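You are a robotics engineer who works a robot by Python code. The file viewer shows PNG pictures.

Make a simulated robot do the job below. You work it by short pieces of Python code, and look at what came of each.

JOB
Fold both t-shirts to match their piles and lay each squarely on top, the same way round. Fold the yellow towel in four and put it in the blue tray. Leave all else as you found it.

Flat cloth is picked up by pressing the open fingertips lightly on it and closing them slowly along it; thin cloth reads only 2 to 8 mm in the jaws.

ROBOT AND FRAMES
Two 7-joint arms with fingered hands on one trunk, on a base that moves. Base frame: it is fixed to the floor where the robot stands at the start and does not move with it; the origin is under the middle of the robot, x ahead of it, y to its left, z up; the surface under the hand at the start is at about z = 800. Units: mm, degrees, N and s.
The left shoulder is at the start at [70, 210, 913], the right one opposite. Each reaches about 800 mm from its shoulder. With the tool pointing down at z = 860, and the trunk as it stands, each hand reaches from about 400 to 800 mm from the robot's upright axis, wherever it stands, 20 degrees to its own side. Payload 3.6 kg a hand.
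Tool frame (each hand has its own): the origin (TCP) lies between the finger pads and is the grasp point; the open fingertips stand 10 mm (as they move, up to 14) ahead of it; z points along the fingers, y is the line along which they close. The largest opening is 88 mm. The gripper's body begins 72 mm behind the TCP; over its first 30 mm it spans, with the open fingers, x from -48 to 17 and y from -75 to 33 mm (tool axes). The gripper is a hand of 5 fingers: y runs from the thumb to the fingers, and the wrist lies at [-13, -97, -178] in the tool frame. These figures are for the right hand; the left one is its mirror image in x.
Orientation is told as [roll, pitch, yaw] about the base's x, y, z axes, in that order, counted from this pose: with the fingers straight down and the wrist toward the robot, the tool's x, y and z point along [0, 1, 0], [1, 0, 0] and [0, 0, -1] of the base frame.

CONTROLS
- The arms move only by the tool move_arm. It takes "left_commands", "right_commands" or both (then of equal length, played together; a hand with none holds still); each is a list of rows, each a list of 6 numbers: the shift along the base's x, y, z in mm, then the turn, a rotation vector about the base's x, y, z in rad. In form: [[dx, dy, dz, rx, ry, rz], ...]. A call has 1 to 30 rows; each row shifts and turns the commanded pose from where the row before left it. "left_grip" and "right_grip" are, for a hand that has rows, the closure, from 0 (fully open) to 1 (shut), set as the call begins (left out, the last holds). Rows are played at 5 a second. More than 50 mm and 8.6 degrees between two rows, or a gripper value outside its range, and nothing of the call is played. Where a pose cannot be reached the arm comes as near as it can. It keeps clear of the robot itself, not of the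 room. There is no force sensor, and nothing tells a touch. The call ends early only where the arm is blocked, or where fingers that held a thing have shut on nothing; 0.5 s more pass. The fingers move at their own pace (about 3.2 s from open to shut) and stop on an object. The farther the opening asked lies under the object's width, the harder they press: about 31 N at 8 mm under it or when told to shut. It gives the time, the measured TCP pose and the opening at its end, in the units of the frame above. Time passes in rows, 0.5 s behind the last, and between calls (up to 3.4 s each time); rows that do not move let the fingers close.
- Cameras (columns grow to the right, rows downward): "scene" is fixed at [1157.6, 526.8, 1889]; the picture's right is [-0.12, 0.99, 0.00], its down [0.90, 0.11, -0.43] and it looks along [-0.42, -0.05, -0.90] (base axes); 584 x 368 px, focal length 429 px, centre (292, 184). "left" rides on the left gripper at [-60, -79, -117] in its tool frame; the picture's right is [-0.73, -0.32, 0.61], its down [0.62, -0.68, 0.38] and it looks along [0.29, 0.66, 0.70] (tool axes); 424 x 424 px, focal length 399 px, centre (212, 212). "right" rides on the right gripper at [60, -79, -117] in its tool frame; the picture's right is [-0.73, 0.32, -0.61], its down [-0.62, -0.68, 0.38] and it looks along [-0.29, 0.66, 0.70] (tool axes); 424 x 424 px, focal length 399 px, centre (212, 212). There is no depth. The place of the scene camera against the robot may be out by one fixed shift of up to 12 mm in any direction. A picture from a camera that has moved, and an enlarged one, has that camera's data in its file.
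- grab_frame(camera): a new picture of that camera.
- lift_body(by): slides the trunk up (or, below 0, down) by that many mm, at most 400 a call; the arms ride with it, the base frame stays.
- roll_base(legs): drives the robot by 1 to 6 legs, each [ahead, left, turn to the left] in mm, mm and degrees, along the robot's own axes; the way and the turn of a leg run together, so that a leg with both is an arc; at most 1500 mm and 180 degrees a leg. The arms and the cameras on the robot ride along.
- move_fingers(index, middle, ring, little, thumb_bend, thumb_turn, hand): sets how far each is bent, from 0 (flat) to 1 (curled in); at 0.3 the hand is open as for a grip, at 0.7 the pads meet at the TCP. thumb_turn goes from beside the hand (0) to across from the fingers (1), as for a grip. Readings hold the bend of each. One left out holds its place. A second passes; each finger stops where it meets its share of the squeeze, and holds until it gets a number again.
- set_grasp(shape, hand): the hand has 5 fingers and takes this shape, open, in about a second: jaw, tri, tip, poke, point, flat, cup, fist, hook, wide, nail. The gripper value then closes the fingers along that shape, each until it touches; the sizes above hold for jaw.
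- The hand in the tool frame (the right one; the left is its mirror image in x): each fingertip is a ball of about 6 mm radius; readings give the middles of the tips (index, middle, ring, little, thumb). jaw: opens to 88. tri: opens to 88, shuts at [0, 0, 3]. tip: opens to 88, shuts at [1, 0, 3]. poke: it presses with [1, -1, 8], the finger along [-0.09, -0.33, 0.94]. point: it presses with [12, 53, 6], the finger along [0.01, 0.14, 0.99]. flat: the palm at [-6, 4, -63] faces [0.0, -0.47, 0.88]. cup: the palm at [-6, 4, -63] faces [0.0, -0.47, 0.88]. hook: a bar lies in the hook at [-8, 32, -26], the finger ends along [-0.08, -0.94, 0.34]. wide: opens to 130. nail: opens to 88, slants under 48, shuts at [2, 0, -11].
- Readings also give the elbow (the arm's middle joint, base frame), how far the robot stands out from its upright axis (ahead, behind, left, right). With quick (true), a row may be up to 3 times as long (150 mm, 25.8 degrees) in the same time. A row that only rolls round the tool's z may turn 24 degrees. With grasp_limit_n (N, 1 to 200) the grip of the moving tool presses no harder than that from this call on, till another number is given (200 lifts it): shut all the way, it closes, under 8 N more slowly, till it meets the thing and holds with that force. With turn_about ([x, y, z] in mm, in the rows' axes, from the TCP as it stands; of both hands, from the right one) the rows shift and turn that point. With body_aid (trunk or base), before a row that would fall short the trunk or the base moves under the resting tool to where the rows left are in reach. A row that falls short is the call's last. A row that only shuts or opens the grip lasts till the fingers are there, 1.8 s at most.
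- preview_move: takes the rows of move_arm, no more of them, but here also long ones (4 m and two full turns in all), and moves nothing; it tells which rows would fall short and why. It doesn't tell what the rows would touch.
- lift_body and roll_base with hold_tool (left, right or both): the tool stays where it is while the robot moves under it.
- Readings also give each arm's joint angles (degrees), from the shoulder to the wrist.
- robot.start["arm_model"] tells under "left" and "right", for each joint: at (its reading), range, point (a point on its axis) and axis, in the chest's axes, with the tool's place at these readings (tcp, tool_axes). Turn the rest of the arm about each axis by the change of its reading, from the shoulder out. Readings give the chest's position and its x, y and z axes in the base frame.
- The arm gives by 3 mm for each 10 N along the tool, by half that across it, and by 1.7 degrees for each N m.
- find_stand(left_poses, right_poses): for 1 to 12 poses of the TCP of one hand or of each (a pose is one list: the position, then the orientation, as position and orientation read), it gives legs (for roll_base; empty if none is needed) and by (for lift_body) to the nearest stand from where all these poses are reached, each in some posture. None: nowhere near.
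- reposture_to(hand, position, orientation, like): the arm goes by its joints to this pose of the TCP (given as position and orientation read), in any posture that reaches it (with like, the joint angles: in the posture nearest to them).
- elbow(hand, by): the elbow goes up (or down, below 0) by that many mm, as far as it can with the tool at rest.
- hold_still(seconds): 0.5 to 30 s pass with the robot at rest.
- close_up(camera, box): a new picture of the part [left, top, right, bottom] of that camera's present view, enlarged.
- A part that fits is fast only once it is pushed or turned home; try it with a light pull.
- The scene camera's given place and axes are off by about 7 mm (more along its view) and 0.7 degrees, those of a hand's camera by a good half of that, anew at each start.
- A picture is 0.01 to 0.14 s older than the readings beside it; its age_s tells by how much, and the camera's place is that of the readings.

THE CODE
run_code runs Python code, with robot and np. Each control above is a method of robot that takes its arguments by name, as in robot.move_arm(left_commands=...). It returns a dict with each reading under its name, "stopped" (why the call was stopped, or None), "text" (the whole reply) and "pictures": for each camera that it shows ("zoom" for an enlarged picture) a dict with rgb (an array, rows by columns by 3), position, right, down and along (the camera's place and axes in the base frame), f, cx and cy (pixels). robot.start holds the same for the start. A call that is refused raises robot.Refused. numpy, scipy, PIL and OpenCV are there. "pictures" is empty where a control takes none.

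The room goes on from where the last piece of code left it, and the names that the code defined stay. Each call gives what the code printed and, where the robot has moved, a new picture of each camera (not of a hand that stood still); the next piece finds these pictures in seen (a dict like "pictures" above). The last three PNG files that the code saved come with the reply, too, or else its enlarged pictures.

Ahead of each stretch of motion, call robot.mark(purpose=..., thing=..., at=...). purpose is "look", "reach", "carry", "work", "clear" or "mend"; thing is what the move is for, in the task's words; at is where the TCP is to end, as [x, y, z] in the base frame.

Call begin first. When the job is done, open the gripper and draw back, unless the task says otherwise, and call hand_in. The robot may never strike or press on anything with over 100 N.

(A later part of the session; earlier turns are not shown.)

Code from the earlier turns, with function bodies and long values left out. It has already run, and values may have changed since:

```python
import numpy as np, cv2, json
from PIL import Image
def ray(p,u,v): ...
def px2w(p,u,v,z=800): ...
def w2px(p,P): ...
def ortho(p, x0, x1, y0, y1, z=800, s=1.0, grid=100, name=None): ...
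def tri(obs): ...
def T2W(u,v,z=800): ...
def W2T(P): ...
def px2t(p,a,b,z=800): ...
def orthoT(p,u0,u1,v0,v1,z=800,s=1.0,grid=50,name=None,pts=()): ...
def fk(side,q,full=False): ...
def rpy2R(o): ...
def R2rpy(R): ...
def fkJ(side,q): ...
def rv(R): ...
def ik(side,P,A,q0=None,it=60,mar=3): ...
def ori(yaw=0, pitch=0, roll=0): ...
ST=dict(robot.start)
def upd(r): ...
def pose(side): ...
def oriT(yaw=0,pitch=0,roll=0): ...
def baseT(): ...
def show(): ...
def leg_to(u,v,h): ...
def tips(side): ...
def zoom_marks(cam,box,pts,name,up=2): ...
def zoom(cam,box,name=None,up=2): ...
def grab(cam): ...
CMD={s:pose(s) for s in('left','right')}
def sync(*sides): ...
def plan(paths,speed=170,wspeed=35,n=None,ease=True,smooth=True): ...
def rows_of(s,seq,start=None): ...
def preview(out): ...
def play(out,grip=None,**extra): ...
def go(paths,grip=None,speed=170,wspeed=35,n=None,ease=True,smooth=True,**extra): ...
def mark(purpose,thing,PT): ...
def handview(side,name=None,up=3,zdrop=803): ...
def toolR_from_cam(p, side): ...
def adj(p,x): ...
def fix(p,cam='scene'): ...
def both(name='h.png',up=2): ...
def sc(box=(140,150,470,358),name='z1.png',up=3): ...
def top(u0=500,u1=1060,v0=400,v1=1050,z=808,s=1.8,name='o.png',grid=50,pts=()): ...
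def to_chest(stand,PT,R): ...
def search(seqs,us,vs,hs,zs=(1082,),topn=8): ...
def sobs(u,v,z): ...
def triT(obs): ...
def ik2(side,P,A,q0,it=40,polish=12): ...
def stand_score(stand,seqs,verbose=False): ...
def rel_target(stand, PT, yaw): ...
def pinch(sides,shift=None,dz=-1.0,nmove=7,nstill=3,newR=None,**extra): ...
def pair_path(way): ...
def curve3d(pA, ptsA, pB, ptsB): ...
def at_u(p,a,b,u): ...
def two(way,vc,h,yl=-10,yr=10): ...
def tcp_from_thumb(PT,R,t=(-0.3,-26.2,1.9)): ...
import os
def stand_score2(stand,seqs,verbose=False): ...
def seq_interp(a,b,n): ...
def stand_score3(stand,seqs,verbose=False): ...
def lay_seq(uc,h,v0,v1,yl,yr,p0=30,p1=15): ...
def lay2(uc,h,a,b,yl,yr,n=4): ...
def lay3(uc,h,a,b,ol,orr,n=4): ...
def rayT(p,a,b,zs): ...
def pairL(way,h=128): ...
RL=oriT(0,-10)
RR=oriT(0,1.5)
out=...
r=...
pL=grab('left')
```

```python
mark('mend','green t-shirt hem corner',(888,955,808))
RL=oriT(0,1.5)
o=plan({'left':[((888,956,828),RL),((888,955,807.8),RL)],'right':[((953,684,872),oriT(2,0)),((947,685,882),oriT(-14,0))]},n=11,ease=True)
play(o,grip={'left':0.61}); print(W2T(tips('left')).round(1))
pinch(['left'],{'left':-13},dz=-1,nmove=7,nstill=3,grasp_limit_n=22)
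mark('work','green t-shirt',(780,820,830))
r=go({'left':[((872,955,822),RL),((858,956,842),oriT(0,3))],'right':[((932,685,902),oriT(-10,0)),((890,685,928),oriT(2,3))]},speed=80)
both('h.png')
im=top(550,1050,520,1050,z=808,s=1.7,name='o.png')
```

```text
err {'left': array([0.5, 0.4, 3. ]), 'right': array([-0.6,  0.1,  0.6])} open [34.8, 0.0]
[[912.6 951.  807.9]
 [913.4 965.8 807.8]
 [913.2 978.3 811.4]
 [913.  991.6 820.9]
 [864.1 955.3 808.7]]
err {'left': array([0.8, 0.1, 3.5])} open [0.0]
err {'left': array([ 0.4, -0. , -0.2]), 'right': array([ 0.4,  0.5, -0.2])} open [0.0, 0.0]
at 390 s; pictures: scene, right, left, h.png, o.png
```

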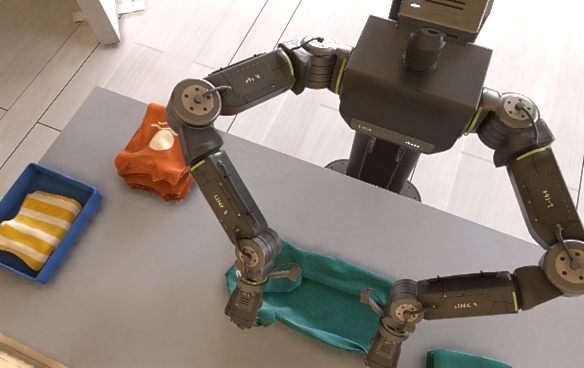

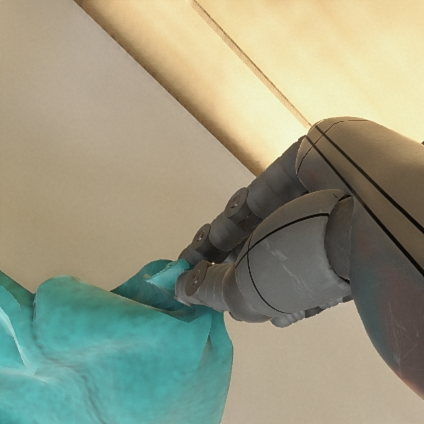

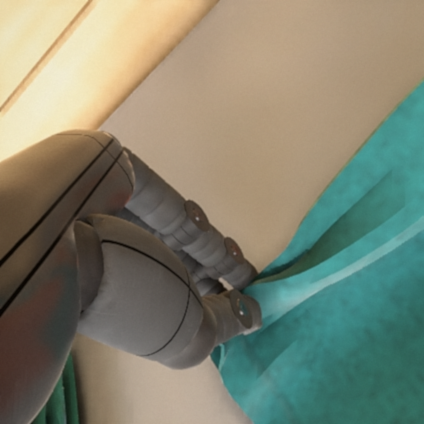

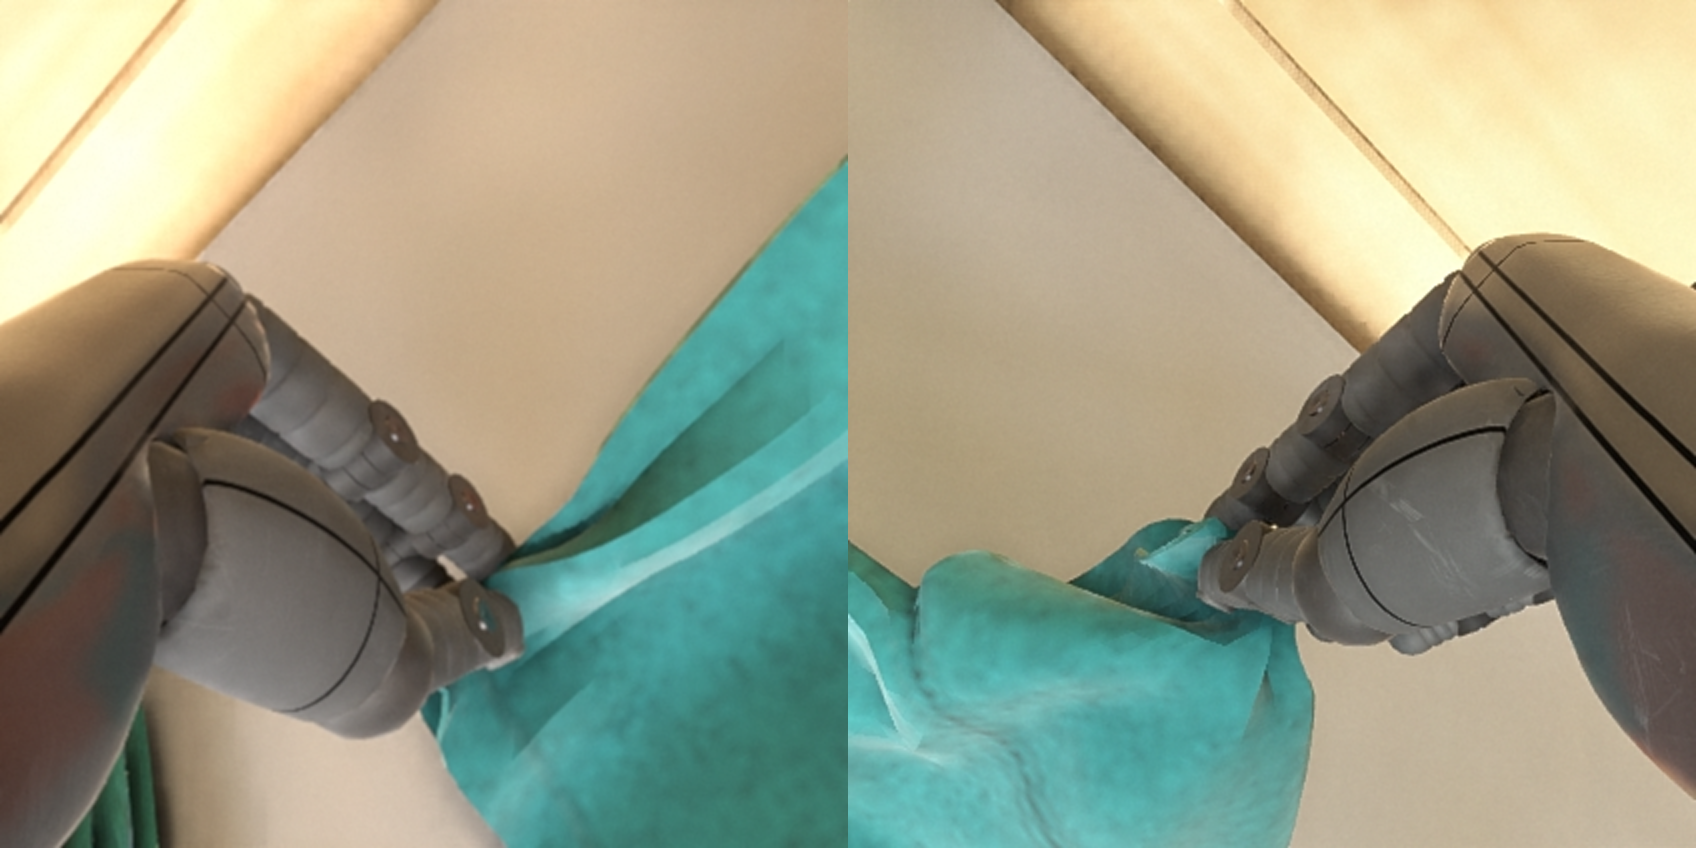

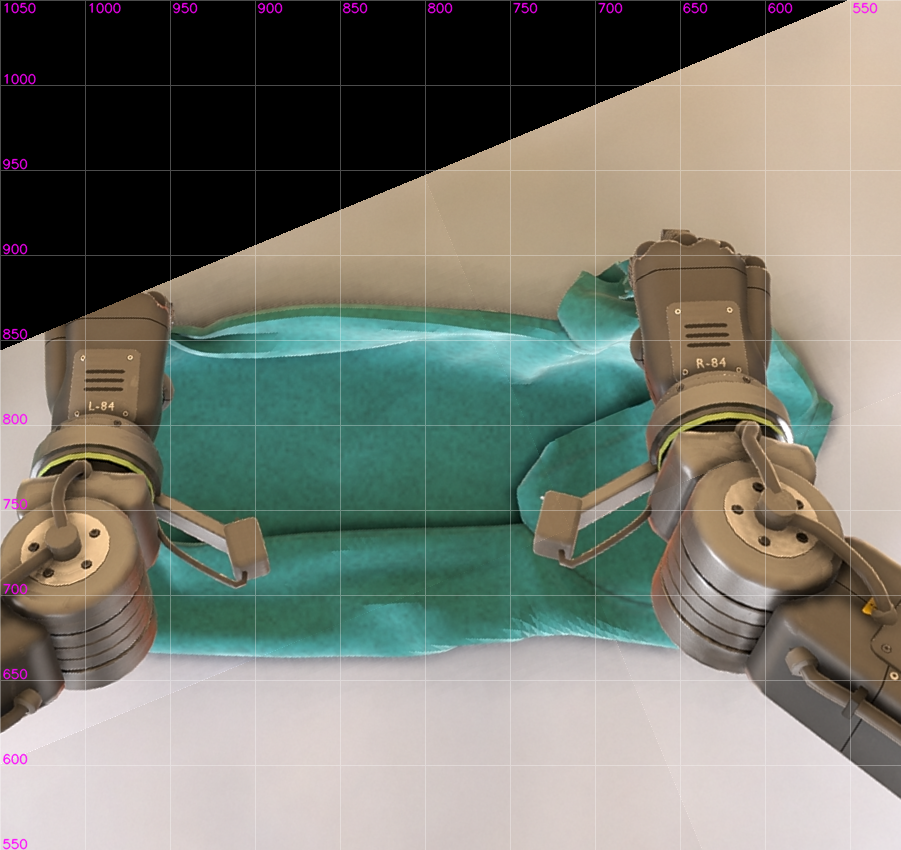

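```python
r=go({'left':[((846,957,842),oriT(0,6)),((836,958,836),oriT(0,9)),((829,958,829),oriT(0,12))],'right':[((840,683,932),oriT(12,6)),((790,680,905),oriT(22,9)),((752,676,848),oriT(30,12))]},speed=100)
both('h.png')
im=top(550,1050,520,1050,z=810,s=1.7,name='o.png')
```

```text
err {'left': array([ 0.3, -0.2, -0.3]), 'right': array([ 0.1, -0. , -0.2])} open [0.0, 0.0]
at 398 s; pictures: scene, right, left, h.png, o.png
```

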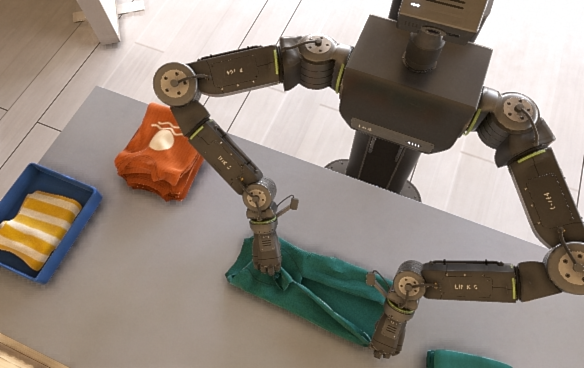

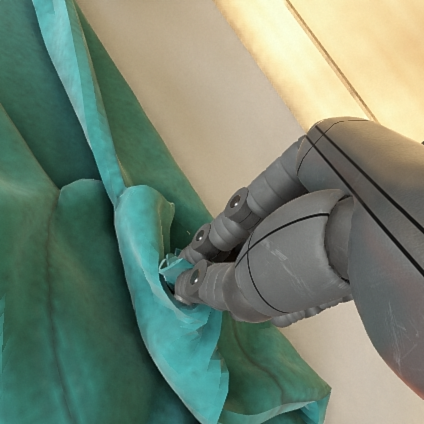

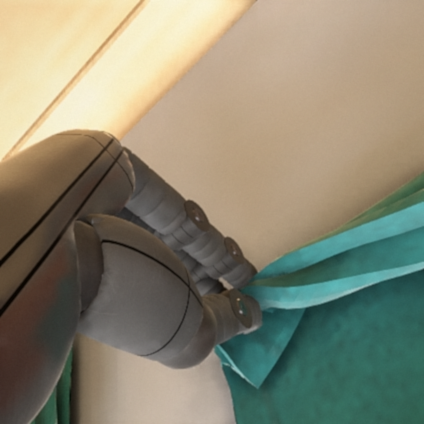

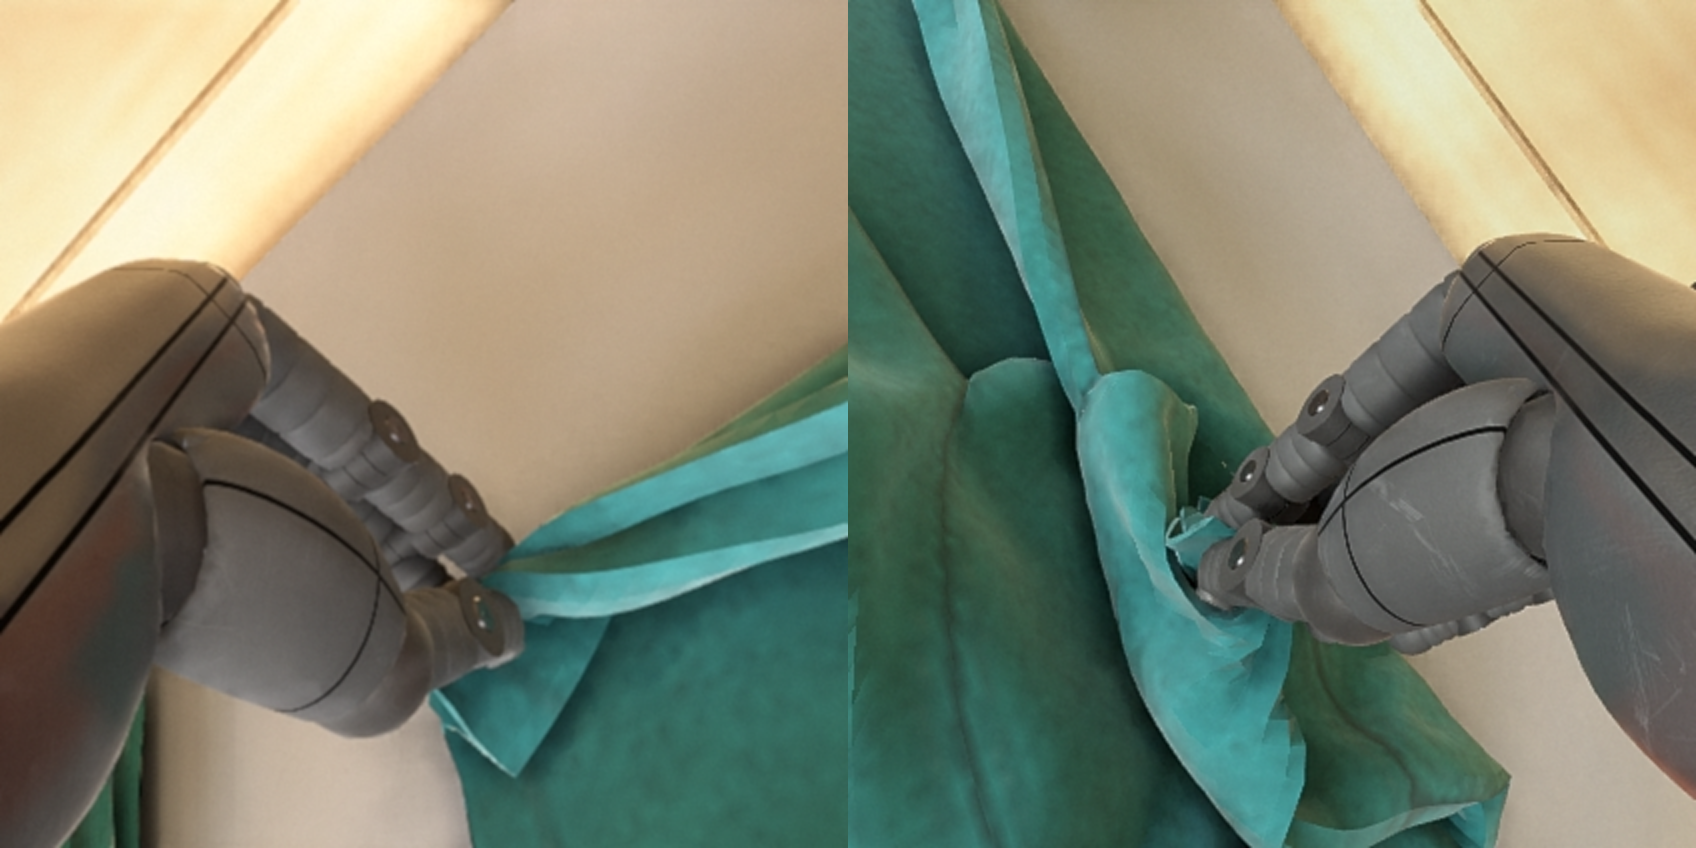

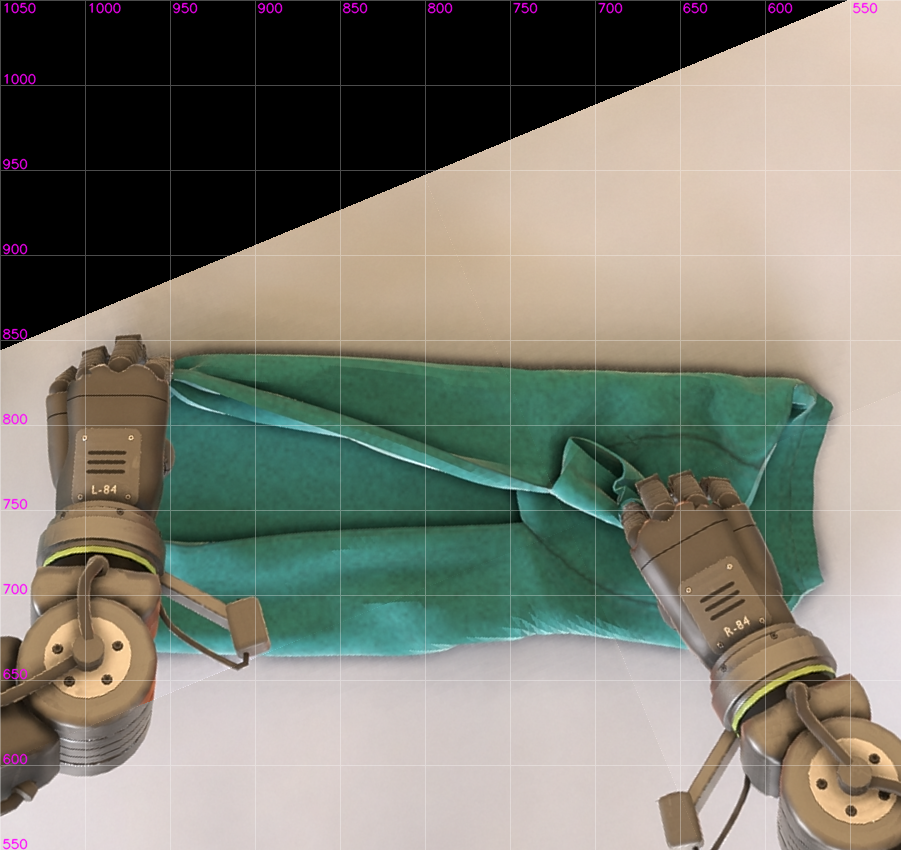

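```python
mark('mend','green t-shirt sleeve',(740,680,838))
r=go({'right':[((810,680,895),oriT(15,8)),((900,682,895),oriT(-10,4)),((958,680,842),oriT(-35,2))],'left':[((836,958,835),oriT(0,10)),((850,957,836),oriT(0,6)),((860,956,828),oriT(0,4))]},speed=120,wspeed=38)
both('h.png')
im=top(550,1050,520,1050,z=810,s=1.7,name='o.png')
```

```text
err {'right': array([0. , 0.4, 0.1]), 'left': array([ 0.6,  0.6, -0.7])} open [0.0, 0.0]
at 404 s; pictures: scene, right, left, h.png, o.png
```

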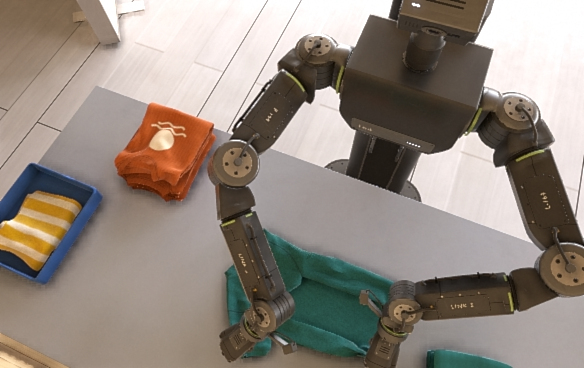

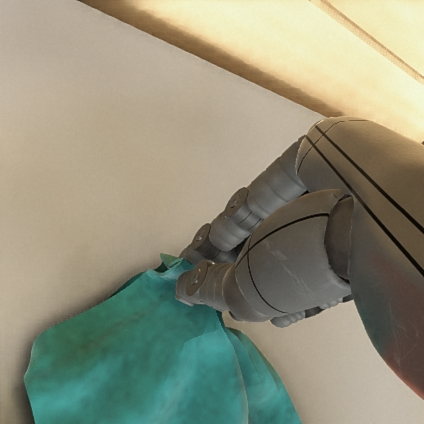

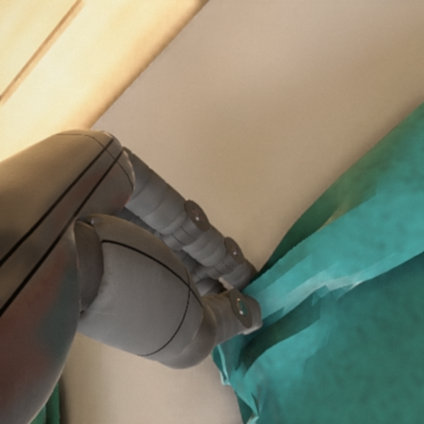

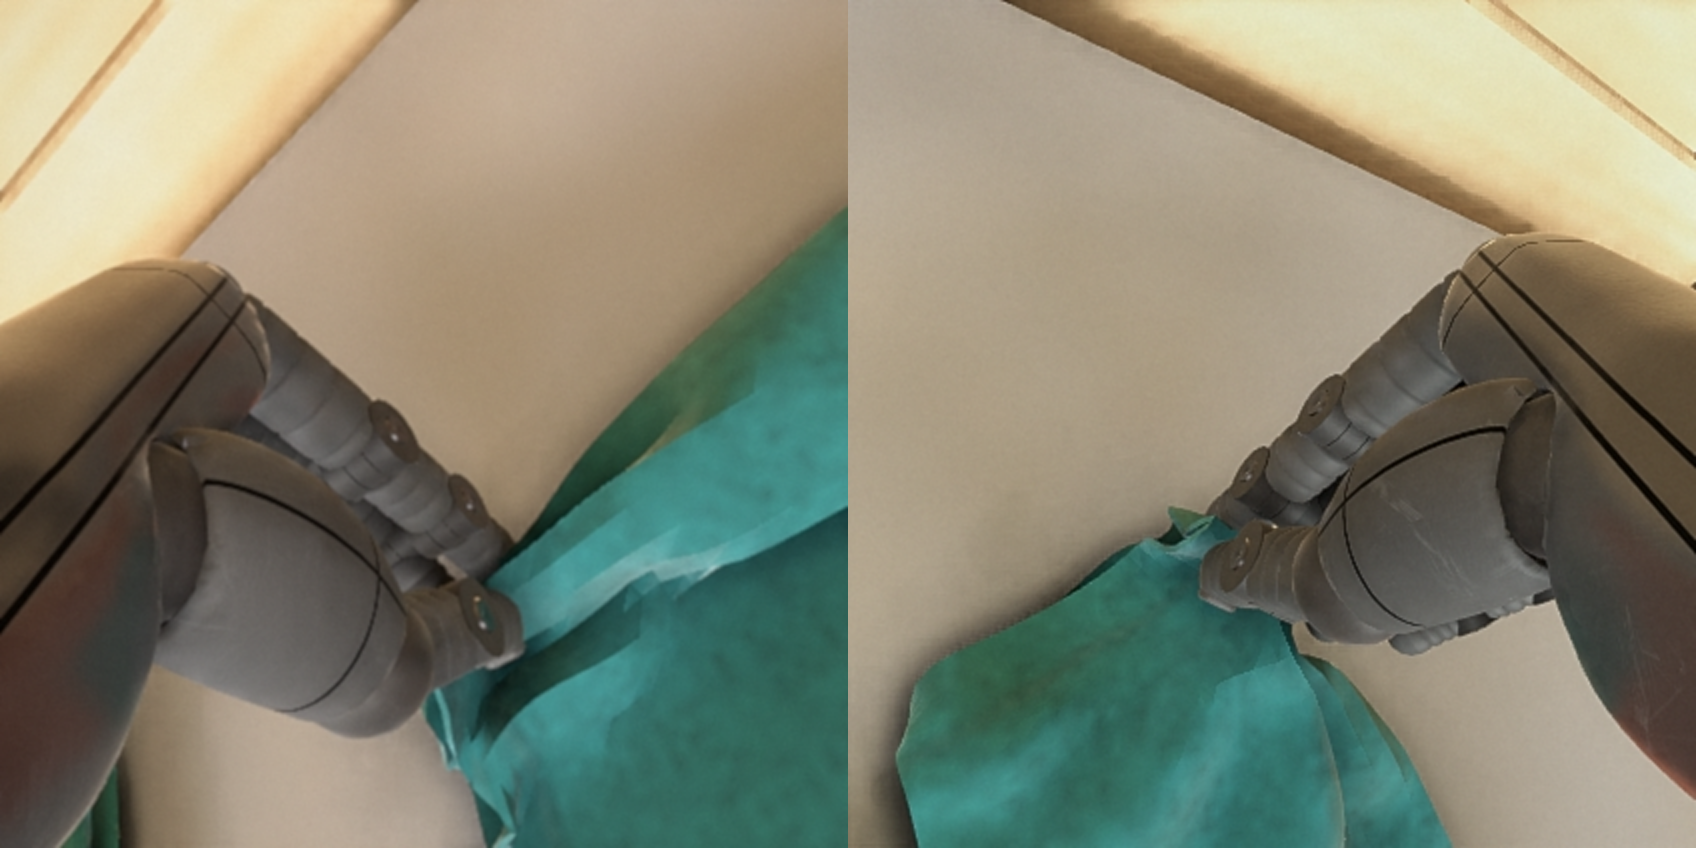

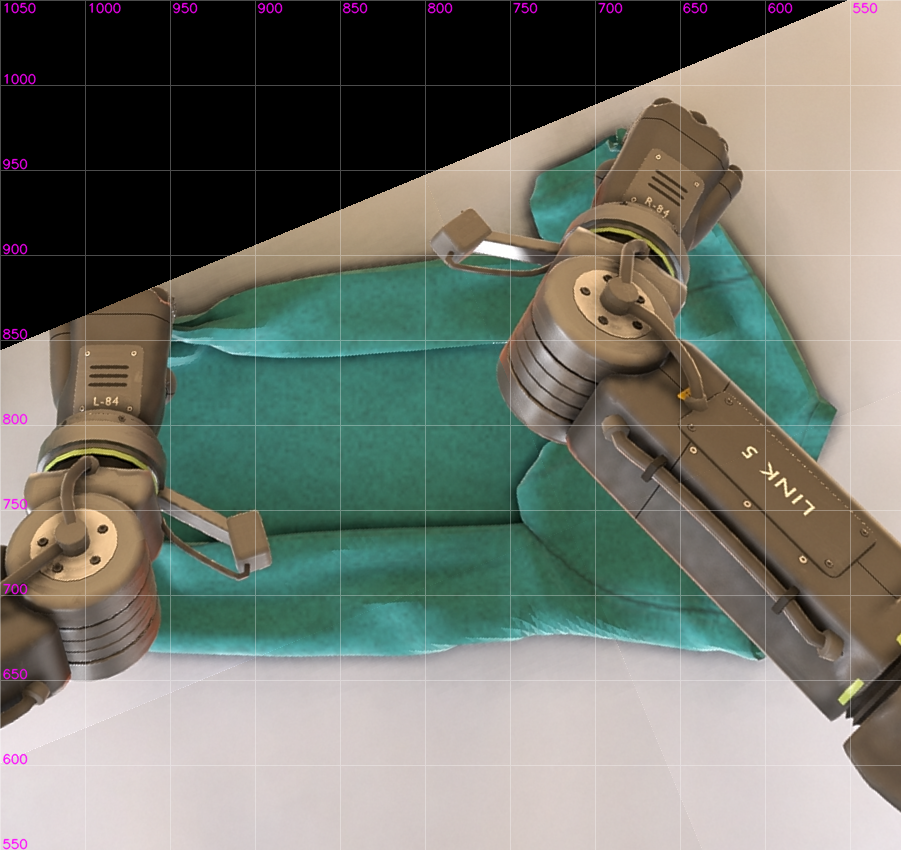

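```python
mark('work','green t-shirt',(785,820,835))
r=go({'right':[((918,681,876),oriT(-22,3)),((852,682,886),oriT(0,6)),((800,680,870),oriT(14,9)),((768,678,846),oriT(22,11))],'left':[((857,956,833),oriT(0,5)),((848,958,839),oriT(0,7)),((838,959,836),oriT(0,10)),((831,959,830),oriT(0,12))]},speed=110,wspeed=36)
both('h.png')
im=top(550,1050,520,1050,z=810,s=1.7,name='o.png')
```

```text
err {'right': array([-0.7,  0.4, -0.2]), 'left': array([ 0.2,  0.3, -0.1])} open [0.0, 0.0]
at 407 s; pictures: scene, right, left, h.png, o.png
```

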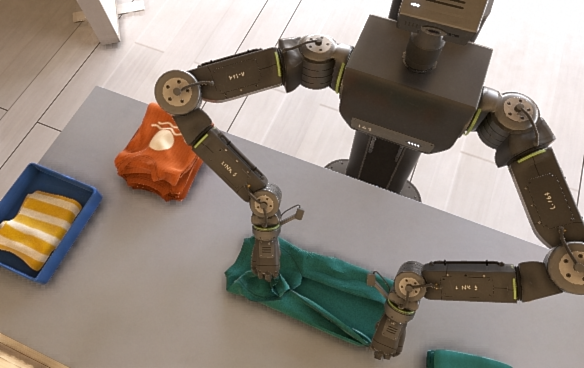

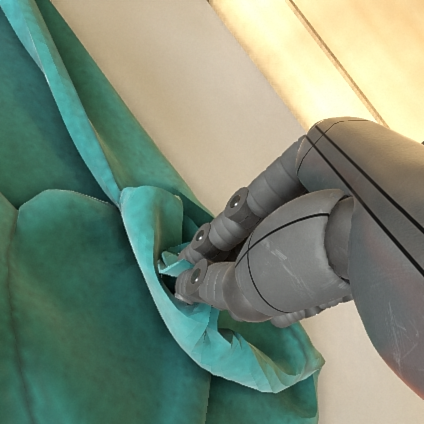

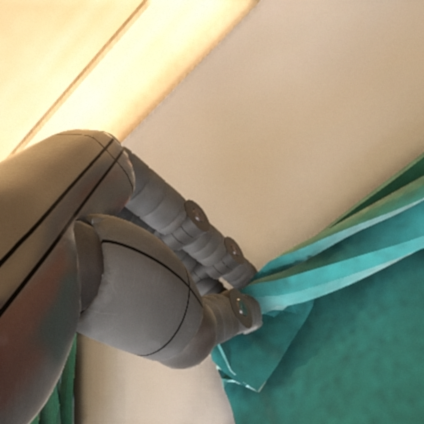

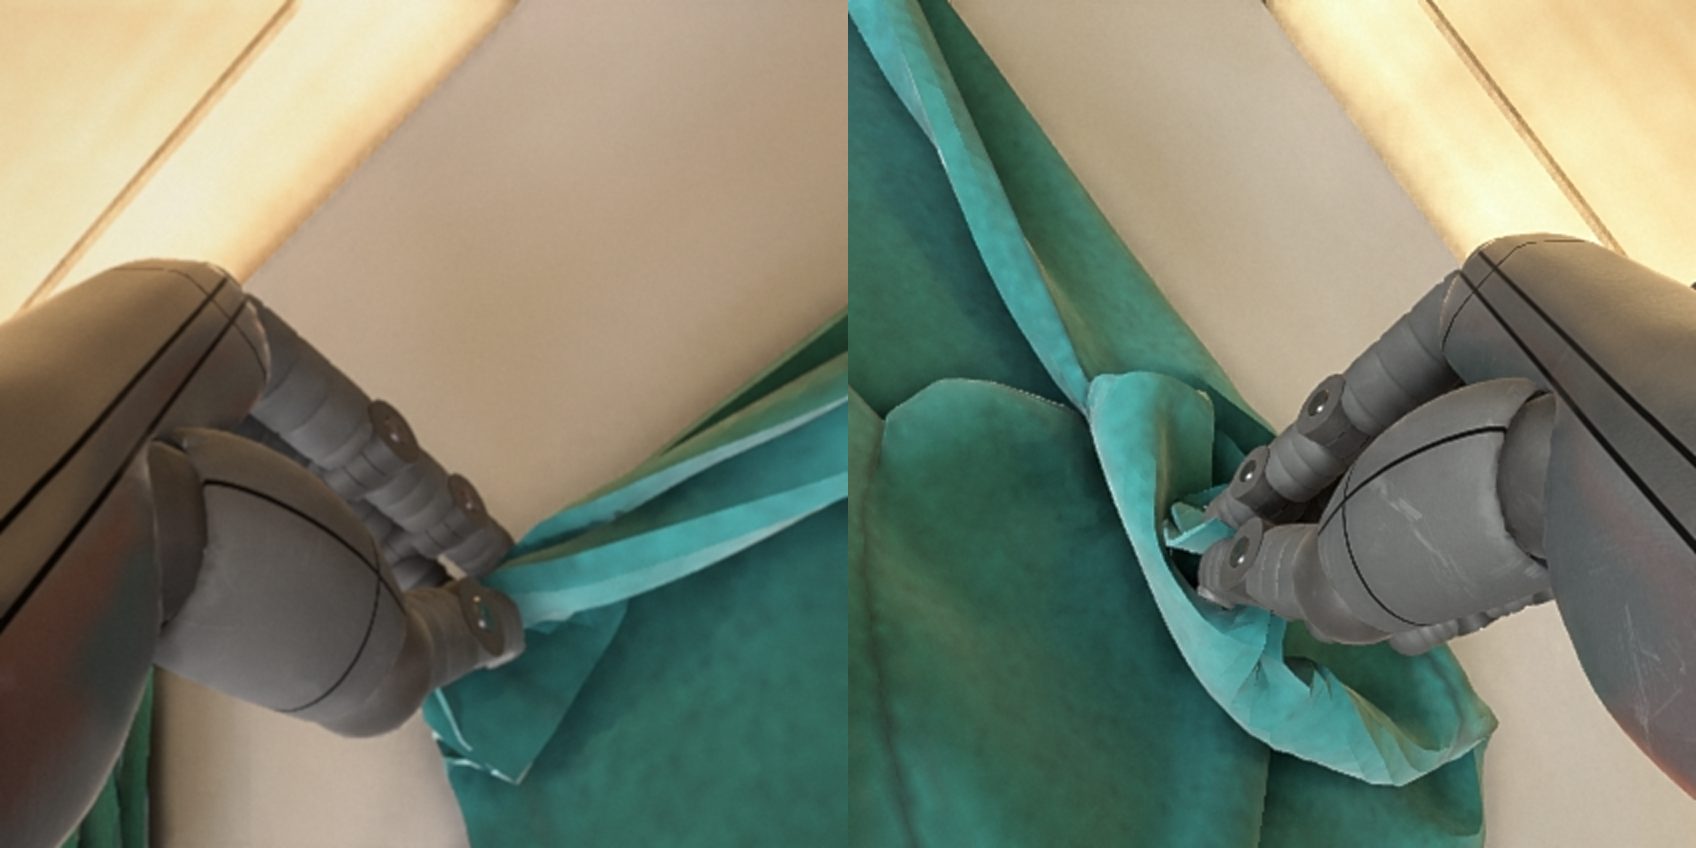

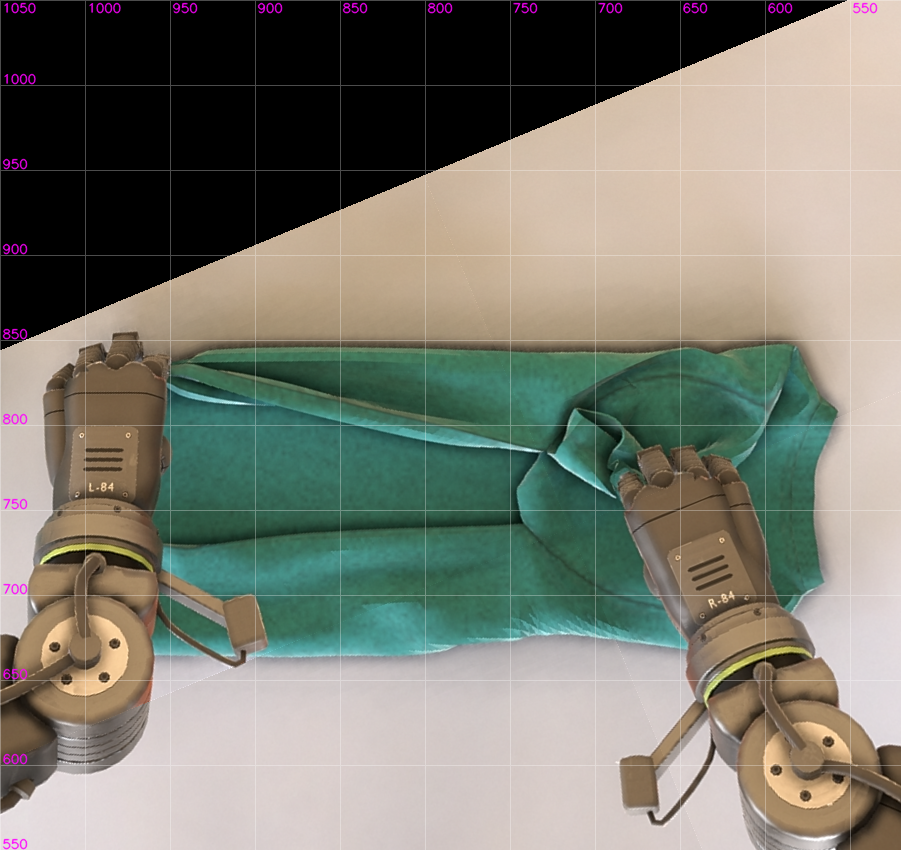

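```python
show()
top(560,980,480,1080,803,2,'top.png')
import inspect
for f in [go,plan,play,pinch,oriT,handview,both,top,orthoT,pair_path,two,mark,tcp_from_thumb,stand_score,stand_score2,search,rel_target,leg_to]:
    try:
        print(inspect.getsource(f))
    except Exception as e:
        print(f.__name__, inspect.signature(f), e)
```

```text
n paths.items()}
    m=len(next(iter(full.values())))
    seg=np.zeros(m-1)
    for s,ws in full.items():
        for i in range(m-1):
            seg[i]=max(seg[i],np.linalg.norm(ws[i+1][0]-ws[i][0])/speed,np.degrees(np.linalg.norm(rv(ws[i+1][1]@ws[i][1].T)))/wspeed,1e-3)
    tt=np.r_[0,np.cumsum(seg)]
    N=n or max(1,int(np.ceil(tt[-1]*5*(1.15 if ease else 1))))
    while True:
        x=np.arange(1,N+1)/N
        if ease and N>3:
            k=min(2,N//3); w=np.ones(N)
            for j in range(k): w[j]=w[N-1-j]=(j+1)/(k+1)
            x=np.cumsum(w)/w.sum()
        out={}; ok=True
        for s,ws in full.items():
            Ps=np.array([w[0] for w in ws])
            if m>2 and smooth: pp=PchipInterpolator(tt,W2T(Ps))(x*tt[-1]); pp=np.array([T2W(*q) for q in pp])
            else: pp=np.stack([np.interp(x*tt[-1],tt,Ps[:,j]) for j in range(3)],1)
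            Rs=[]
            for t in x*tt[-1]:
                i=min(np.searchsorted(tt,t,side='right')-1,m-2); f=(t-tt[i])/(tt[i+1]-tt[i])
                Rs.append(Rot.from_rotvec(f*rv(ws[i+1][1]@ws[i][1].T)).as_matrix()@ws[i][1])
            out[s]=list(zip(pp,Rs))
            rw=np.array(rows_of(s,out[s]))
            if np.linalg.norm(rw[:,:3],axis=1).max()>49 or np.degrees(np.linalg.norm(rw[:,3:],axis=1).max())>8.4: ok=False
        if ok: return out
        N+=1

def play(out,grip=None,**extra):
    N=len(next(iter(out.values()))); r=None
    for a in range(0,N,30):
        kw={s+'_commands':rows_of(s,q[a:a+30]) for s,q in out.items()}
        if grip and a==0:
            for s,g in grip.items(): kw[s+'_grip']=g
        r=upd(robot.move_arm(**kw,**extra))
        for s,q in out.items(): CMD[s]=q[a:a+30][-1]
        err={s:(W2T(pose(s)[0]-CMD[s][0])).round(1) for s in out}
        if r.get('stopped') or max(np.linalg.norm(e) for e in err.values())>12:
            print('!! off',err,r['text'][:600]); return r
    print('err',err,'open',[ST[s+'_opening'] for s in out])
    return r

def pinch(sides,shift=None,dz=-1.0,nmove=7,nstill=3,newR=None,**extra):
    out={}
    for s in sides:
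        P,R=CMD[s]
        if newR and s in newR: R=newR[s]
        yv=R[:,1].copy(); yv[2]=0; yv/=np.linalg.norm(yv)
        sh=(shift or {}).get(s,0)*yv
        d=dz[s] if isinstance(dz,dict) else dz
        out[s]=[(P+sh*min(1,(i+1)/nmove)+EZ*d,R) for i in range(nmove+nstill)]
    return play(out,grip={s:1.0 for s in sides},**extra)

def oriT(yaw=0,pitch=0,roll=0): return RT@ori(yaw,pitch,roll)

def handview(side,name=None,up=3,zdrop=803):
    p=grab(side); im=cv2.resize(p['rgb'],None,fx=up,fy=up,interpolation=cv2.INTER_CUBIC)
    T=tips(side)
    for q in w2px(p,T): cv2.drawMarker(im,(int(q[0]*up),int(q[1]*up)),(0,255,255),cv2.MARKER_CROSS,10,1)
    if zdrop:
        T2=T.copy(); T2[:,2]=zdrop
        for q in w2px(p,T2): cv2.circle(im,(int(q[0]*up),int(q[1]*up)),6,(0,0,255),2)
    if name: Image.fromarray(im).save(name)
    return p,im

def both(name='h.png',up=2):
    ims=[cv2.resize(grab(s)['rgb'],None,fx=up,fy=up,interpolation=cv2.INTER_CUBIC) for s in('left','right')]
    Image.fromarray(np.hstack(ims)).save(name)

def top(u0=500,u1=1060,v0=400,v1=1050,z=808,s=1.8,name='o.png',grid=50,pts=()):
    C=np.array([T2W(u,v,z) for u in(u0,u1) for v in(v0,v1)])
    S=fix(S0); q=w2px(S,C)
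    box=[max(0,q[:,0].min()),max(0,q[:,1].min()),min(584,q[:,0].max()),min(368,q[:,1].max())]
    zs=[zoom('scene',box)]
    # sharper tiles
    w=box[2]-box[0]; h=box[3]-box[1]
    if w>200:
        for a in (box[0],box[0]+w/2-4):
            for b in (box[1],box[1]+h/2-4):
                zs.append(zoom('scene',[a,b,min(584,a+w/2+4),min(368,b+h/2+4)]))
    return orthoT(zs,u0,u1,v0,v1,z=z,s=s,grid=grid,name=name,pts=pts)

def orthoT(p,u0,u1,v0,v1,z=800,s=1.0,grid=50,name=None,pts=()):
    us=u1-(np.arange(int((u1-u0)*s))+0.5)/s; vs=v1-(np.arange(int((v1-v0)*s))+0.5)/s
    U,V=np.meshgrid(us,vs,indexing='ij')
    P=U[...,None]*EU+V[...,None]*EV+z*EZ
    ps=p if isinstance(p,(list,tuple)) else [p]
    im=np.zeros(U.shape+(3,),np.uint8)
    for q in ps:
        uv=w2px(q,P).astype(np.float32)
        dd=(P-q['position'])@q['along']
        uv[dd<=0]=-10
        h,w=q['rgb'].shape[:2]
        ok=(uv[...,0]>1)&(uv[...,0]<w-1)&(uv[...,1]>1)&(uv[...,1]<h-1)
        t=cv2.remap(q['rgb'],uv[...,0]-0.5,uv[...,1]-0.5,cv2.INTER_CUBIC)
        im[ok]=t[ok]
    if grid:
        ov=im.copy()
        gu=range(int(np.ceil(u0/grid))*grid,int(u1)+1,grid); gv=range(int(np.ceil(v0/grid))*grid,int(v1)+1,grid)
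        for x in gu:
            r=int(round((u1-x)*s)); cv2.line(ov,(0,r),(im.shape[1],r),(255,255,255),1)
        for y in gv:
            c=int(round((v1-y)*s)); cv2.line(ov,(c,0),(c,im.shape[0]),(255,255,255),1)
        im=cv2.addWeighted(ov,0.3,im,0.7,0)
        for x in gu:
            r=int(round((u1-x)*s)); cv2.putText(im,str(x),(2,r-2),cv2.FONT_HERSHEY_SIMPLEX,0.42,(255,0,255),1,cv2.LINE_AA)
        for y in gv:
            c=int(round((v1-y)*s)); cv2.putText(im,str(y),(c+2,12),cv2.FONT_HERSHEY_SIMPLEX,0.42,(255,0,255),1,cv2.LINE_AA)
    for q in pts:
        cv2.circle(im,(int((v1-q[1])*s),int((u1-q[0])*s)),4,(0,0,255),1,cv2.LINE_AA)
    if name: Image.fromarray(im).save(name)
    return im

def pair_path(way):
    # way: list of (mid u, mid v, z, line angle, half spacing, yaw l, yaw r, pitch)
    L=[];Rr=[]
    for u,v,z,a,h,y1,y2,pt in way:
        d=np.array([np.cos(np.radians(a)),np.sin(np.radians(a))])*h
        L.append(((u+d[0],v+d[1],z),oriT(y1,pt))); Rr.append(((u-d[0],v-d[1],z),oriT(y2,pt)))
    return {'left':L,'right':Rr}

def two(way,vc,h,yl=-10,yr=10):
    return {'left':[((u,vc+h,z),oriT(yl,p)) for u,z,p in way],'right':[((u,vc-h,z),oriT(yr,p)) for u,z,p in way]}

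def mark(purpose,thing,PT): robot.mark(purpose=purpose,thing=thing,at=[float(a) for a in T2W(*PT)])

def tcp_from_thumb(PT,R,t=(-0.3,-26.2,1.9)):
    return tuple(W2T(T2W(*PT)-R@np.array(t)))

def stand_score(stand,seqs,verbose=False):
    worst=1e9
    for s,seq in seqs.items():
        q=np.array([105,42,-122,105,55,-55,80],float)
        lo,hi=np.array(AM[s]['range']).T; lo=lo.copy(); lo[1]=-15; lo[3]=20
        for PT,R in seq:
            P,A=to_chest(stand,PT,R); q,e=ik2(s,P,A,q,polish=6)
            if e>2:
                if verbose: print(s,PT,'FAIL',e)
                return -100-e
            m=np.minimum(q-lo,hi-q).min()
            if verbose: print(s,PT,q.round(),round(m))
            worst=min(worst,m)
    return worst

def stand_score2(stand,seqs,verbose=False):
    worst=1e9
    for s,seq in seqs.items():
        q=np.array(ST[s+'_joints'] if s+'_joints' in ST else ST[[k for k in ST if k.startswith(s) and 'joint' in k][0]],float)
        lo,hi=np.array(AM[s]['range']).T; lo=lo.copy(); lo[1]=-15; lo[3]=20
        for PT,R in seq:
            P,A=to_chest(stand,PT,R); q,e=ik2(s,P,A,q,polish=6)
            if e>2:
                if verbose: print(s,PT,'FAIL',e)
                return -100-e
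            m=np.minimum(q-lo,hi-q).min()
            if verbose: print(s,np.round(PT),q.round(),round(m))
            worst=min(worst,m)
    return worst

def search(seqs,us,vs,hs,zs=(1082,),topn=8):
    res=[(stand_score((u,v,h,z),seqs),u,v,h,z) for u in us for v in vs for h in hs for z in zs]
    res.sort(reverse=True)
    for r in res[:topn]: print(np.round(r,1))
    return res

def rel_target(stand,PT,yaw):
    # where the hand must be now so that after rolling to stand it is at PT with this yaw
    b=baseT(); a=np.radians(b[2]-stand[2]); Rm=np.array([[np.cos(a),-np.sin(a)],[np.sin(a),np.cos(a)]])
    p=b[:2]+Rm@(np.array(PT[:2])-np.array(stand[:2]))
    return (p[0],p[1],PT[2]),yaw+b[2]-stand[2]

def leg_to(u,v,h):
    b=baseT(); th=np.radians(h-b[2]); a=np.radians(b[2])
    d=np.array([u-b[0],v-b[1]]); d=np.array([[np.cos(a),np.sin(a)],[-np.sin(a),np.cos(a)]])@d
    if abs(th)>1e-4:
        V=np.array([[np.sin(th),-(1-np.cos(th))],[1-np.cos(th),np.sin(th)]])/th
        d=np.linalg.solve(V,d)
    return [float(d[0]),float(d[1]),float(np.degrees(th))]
at 407 s; pictures: top.png
```

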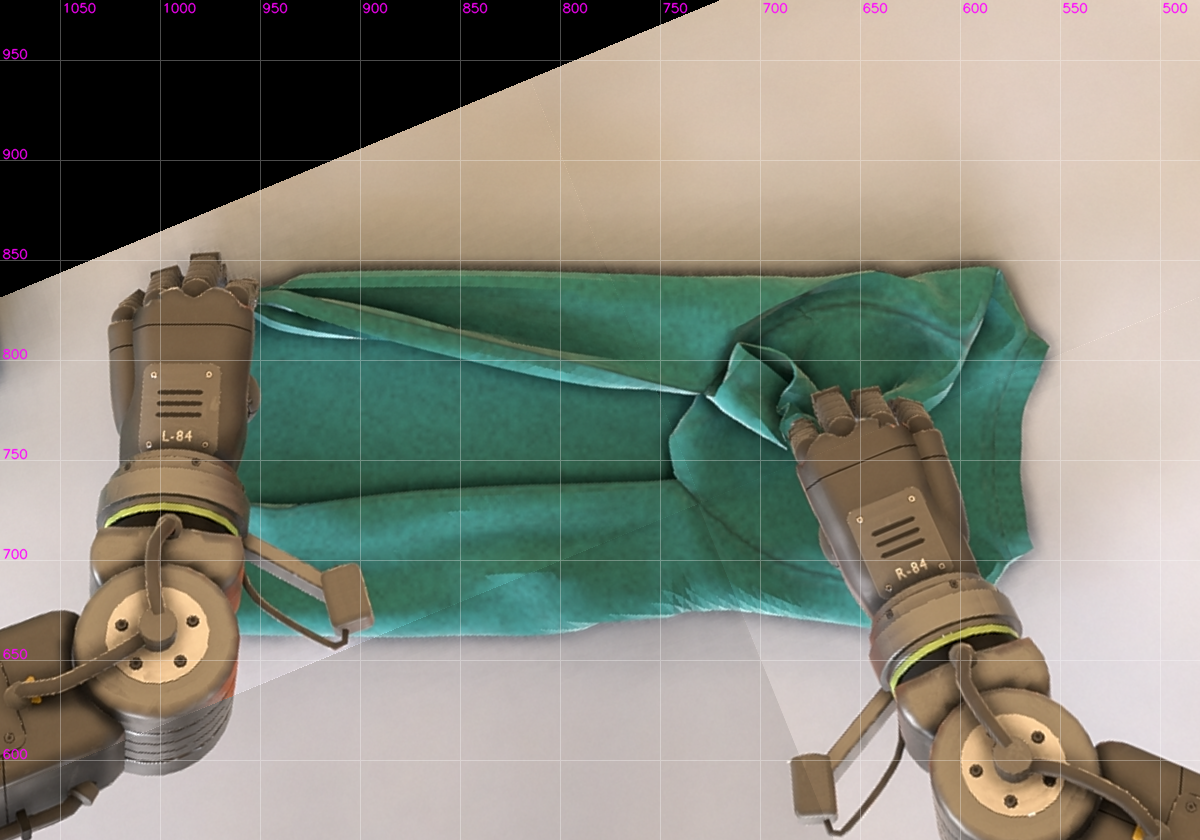

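```python
show()
handview('left','hl.png',up=2); handview('right','hr.png',up=2)
print(CMD['left'][0], W2T(CMD['left'][0]), W2T(CMD['right'][0]))
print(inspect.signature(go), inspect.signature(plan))
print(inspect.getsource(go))
print(ST.keys())
```

```text
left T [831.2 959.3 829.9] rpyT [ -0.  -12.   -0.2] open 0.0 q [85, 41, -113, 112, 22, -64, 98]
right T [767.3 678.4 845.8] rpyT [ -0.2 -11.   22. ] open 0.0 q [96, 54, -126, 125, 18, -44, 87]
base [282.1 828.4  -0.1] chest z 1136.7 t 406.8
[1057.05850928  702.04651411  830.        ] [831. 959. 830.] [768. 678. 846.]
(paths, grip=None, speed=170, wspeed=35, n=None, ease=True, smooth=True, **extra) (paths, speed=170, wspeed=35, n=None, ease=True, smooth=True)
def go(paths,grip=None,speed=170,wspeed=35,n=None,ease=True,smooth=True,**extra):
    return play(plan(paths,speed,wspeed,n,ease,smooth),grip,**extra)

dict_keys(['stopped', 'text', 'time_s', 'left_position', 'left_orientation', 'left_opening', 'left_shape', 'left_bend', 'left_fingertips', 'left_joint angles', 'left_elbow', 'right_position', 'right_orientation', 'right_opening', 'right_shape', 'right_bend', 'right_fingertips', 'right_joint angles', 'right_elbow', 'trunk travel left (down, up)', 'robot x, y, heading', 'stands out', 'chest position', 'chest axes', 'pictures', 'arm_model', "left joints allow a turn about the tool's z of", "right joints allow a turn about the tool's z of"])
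at 407 s; pictures: hl.png, hr.png
```

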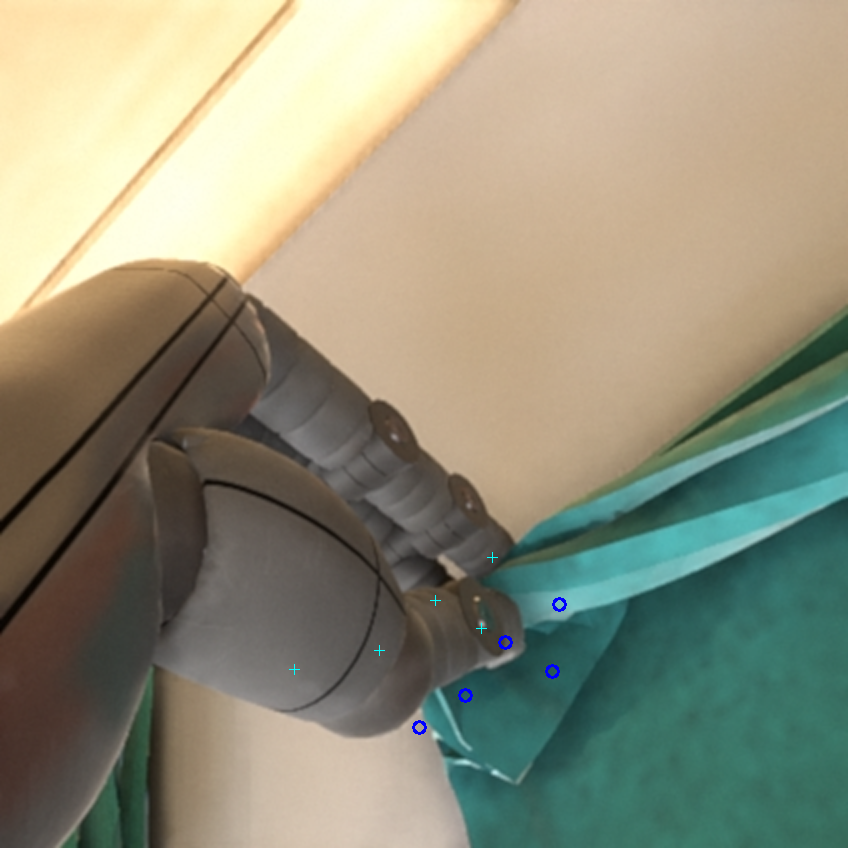

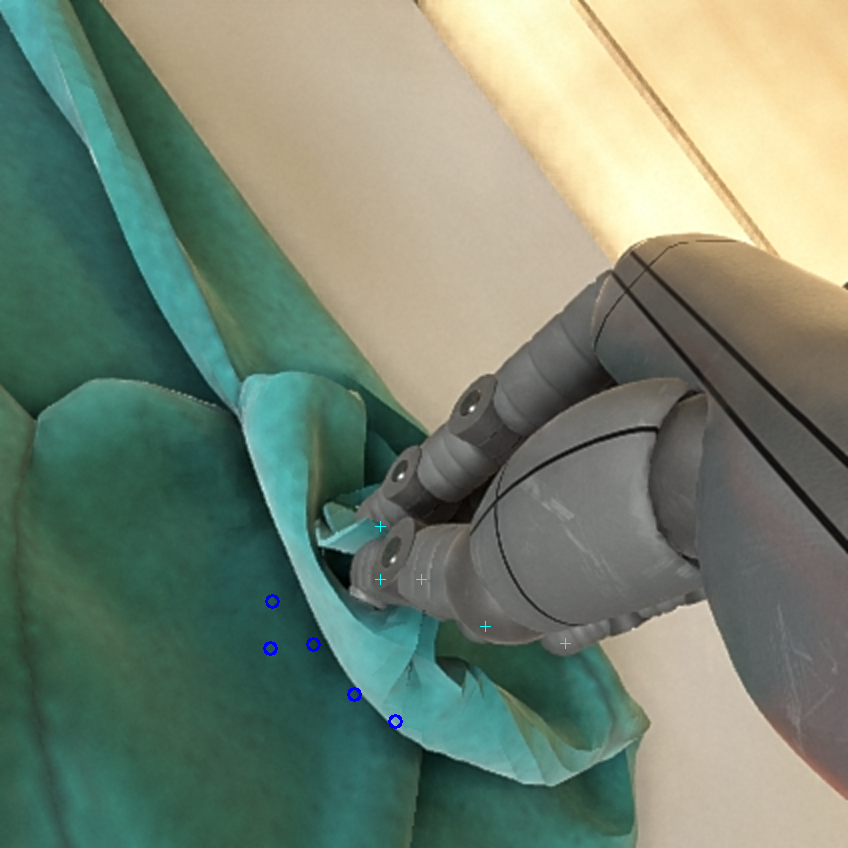

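```python
mark('work','green t-shirt: far sleeve folded in',(740,676,843))
r=go({'right':[((740,676,843),oriT(22,9))]},speed=60)
top(560,980,480,1080,803,2,'top.png')
handview('right','hr.png',up=2)
```

```text
err {'right': array([-0. , -0.1,  0. ])} open [0.0]
at 410 s; pictures: scene, right, top.png, hr.png
```

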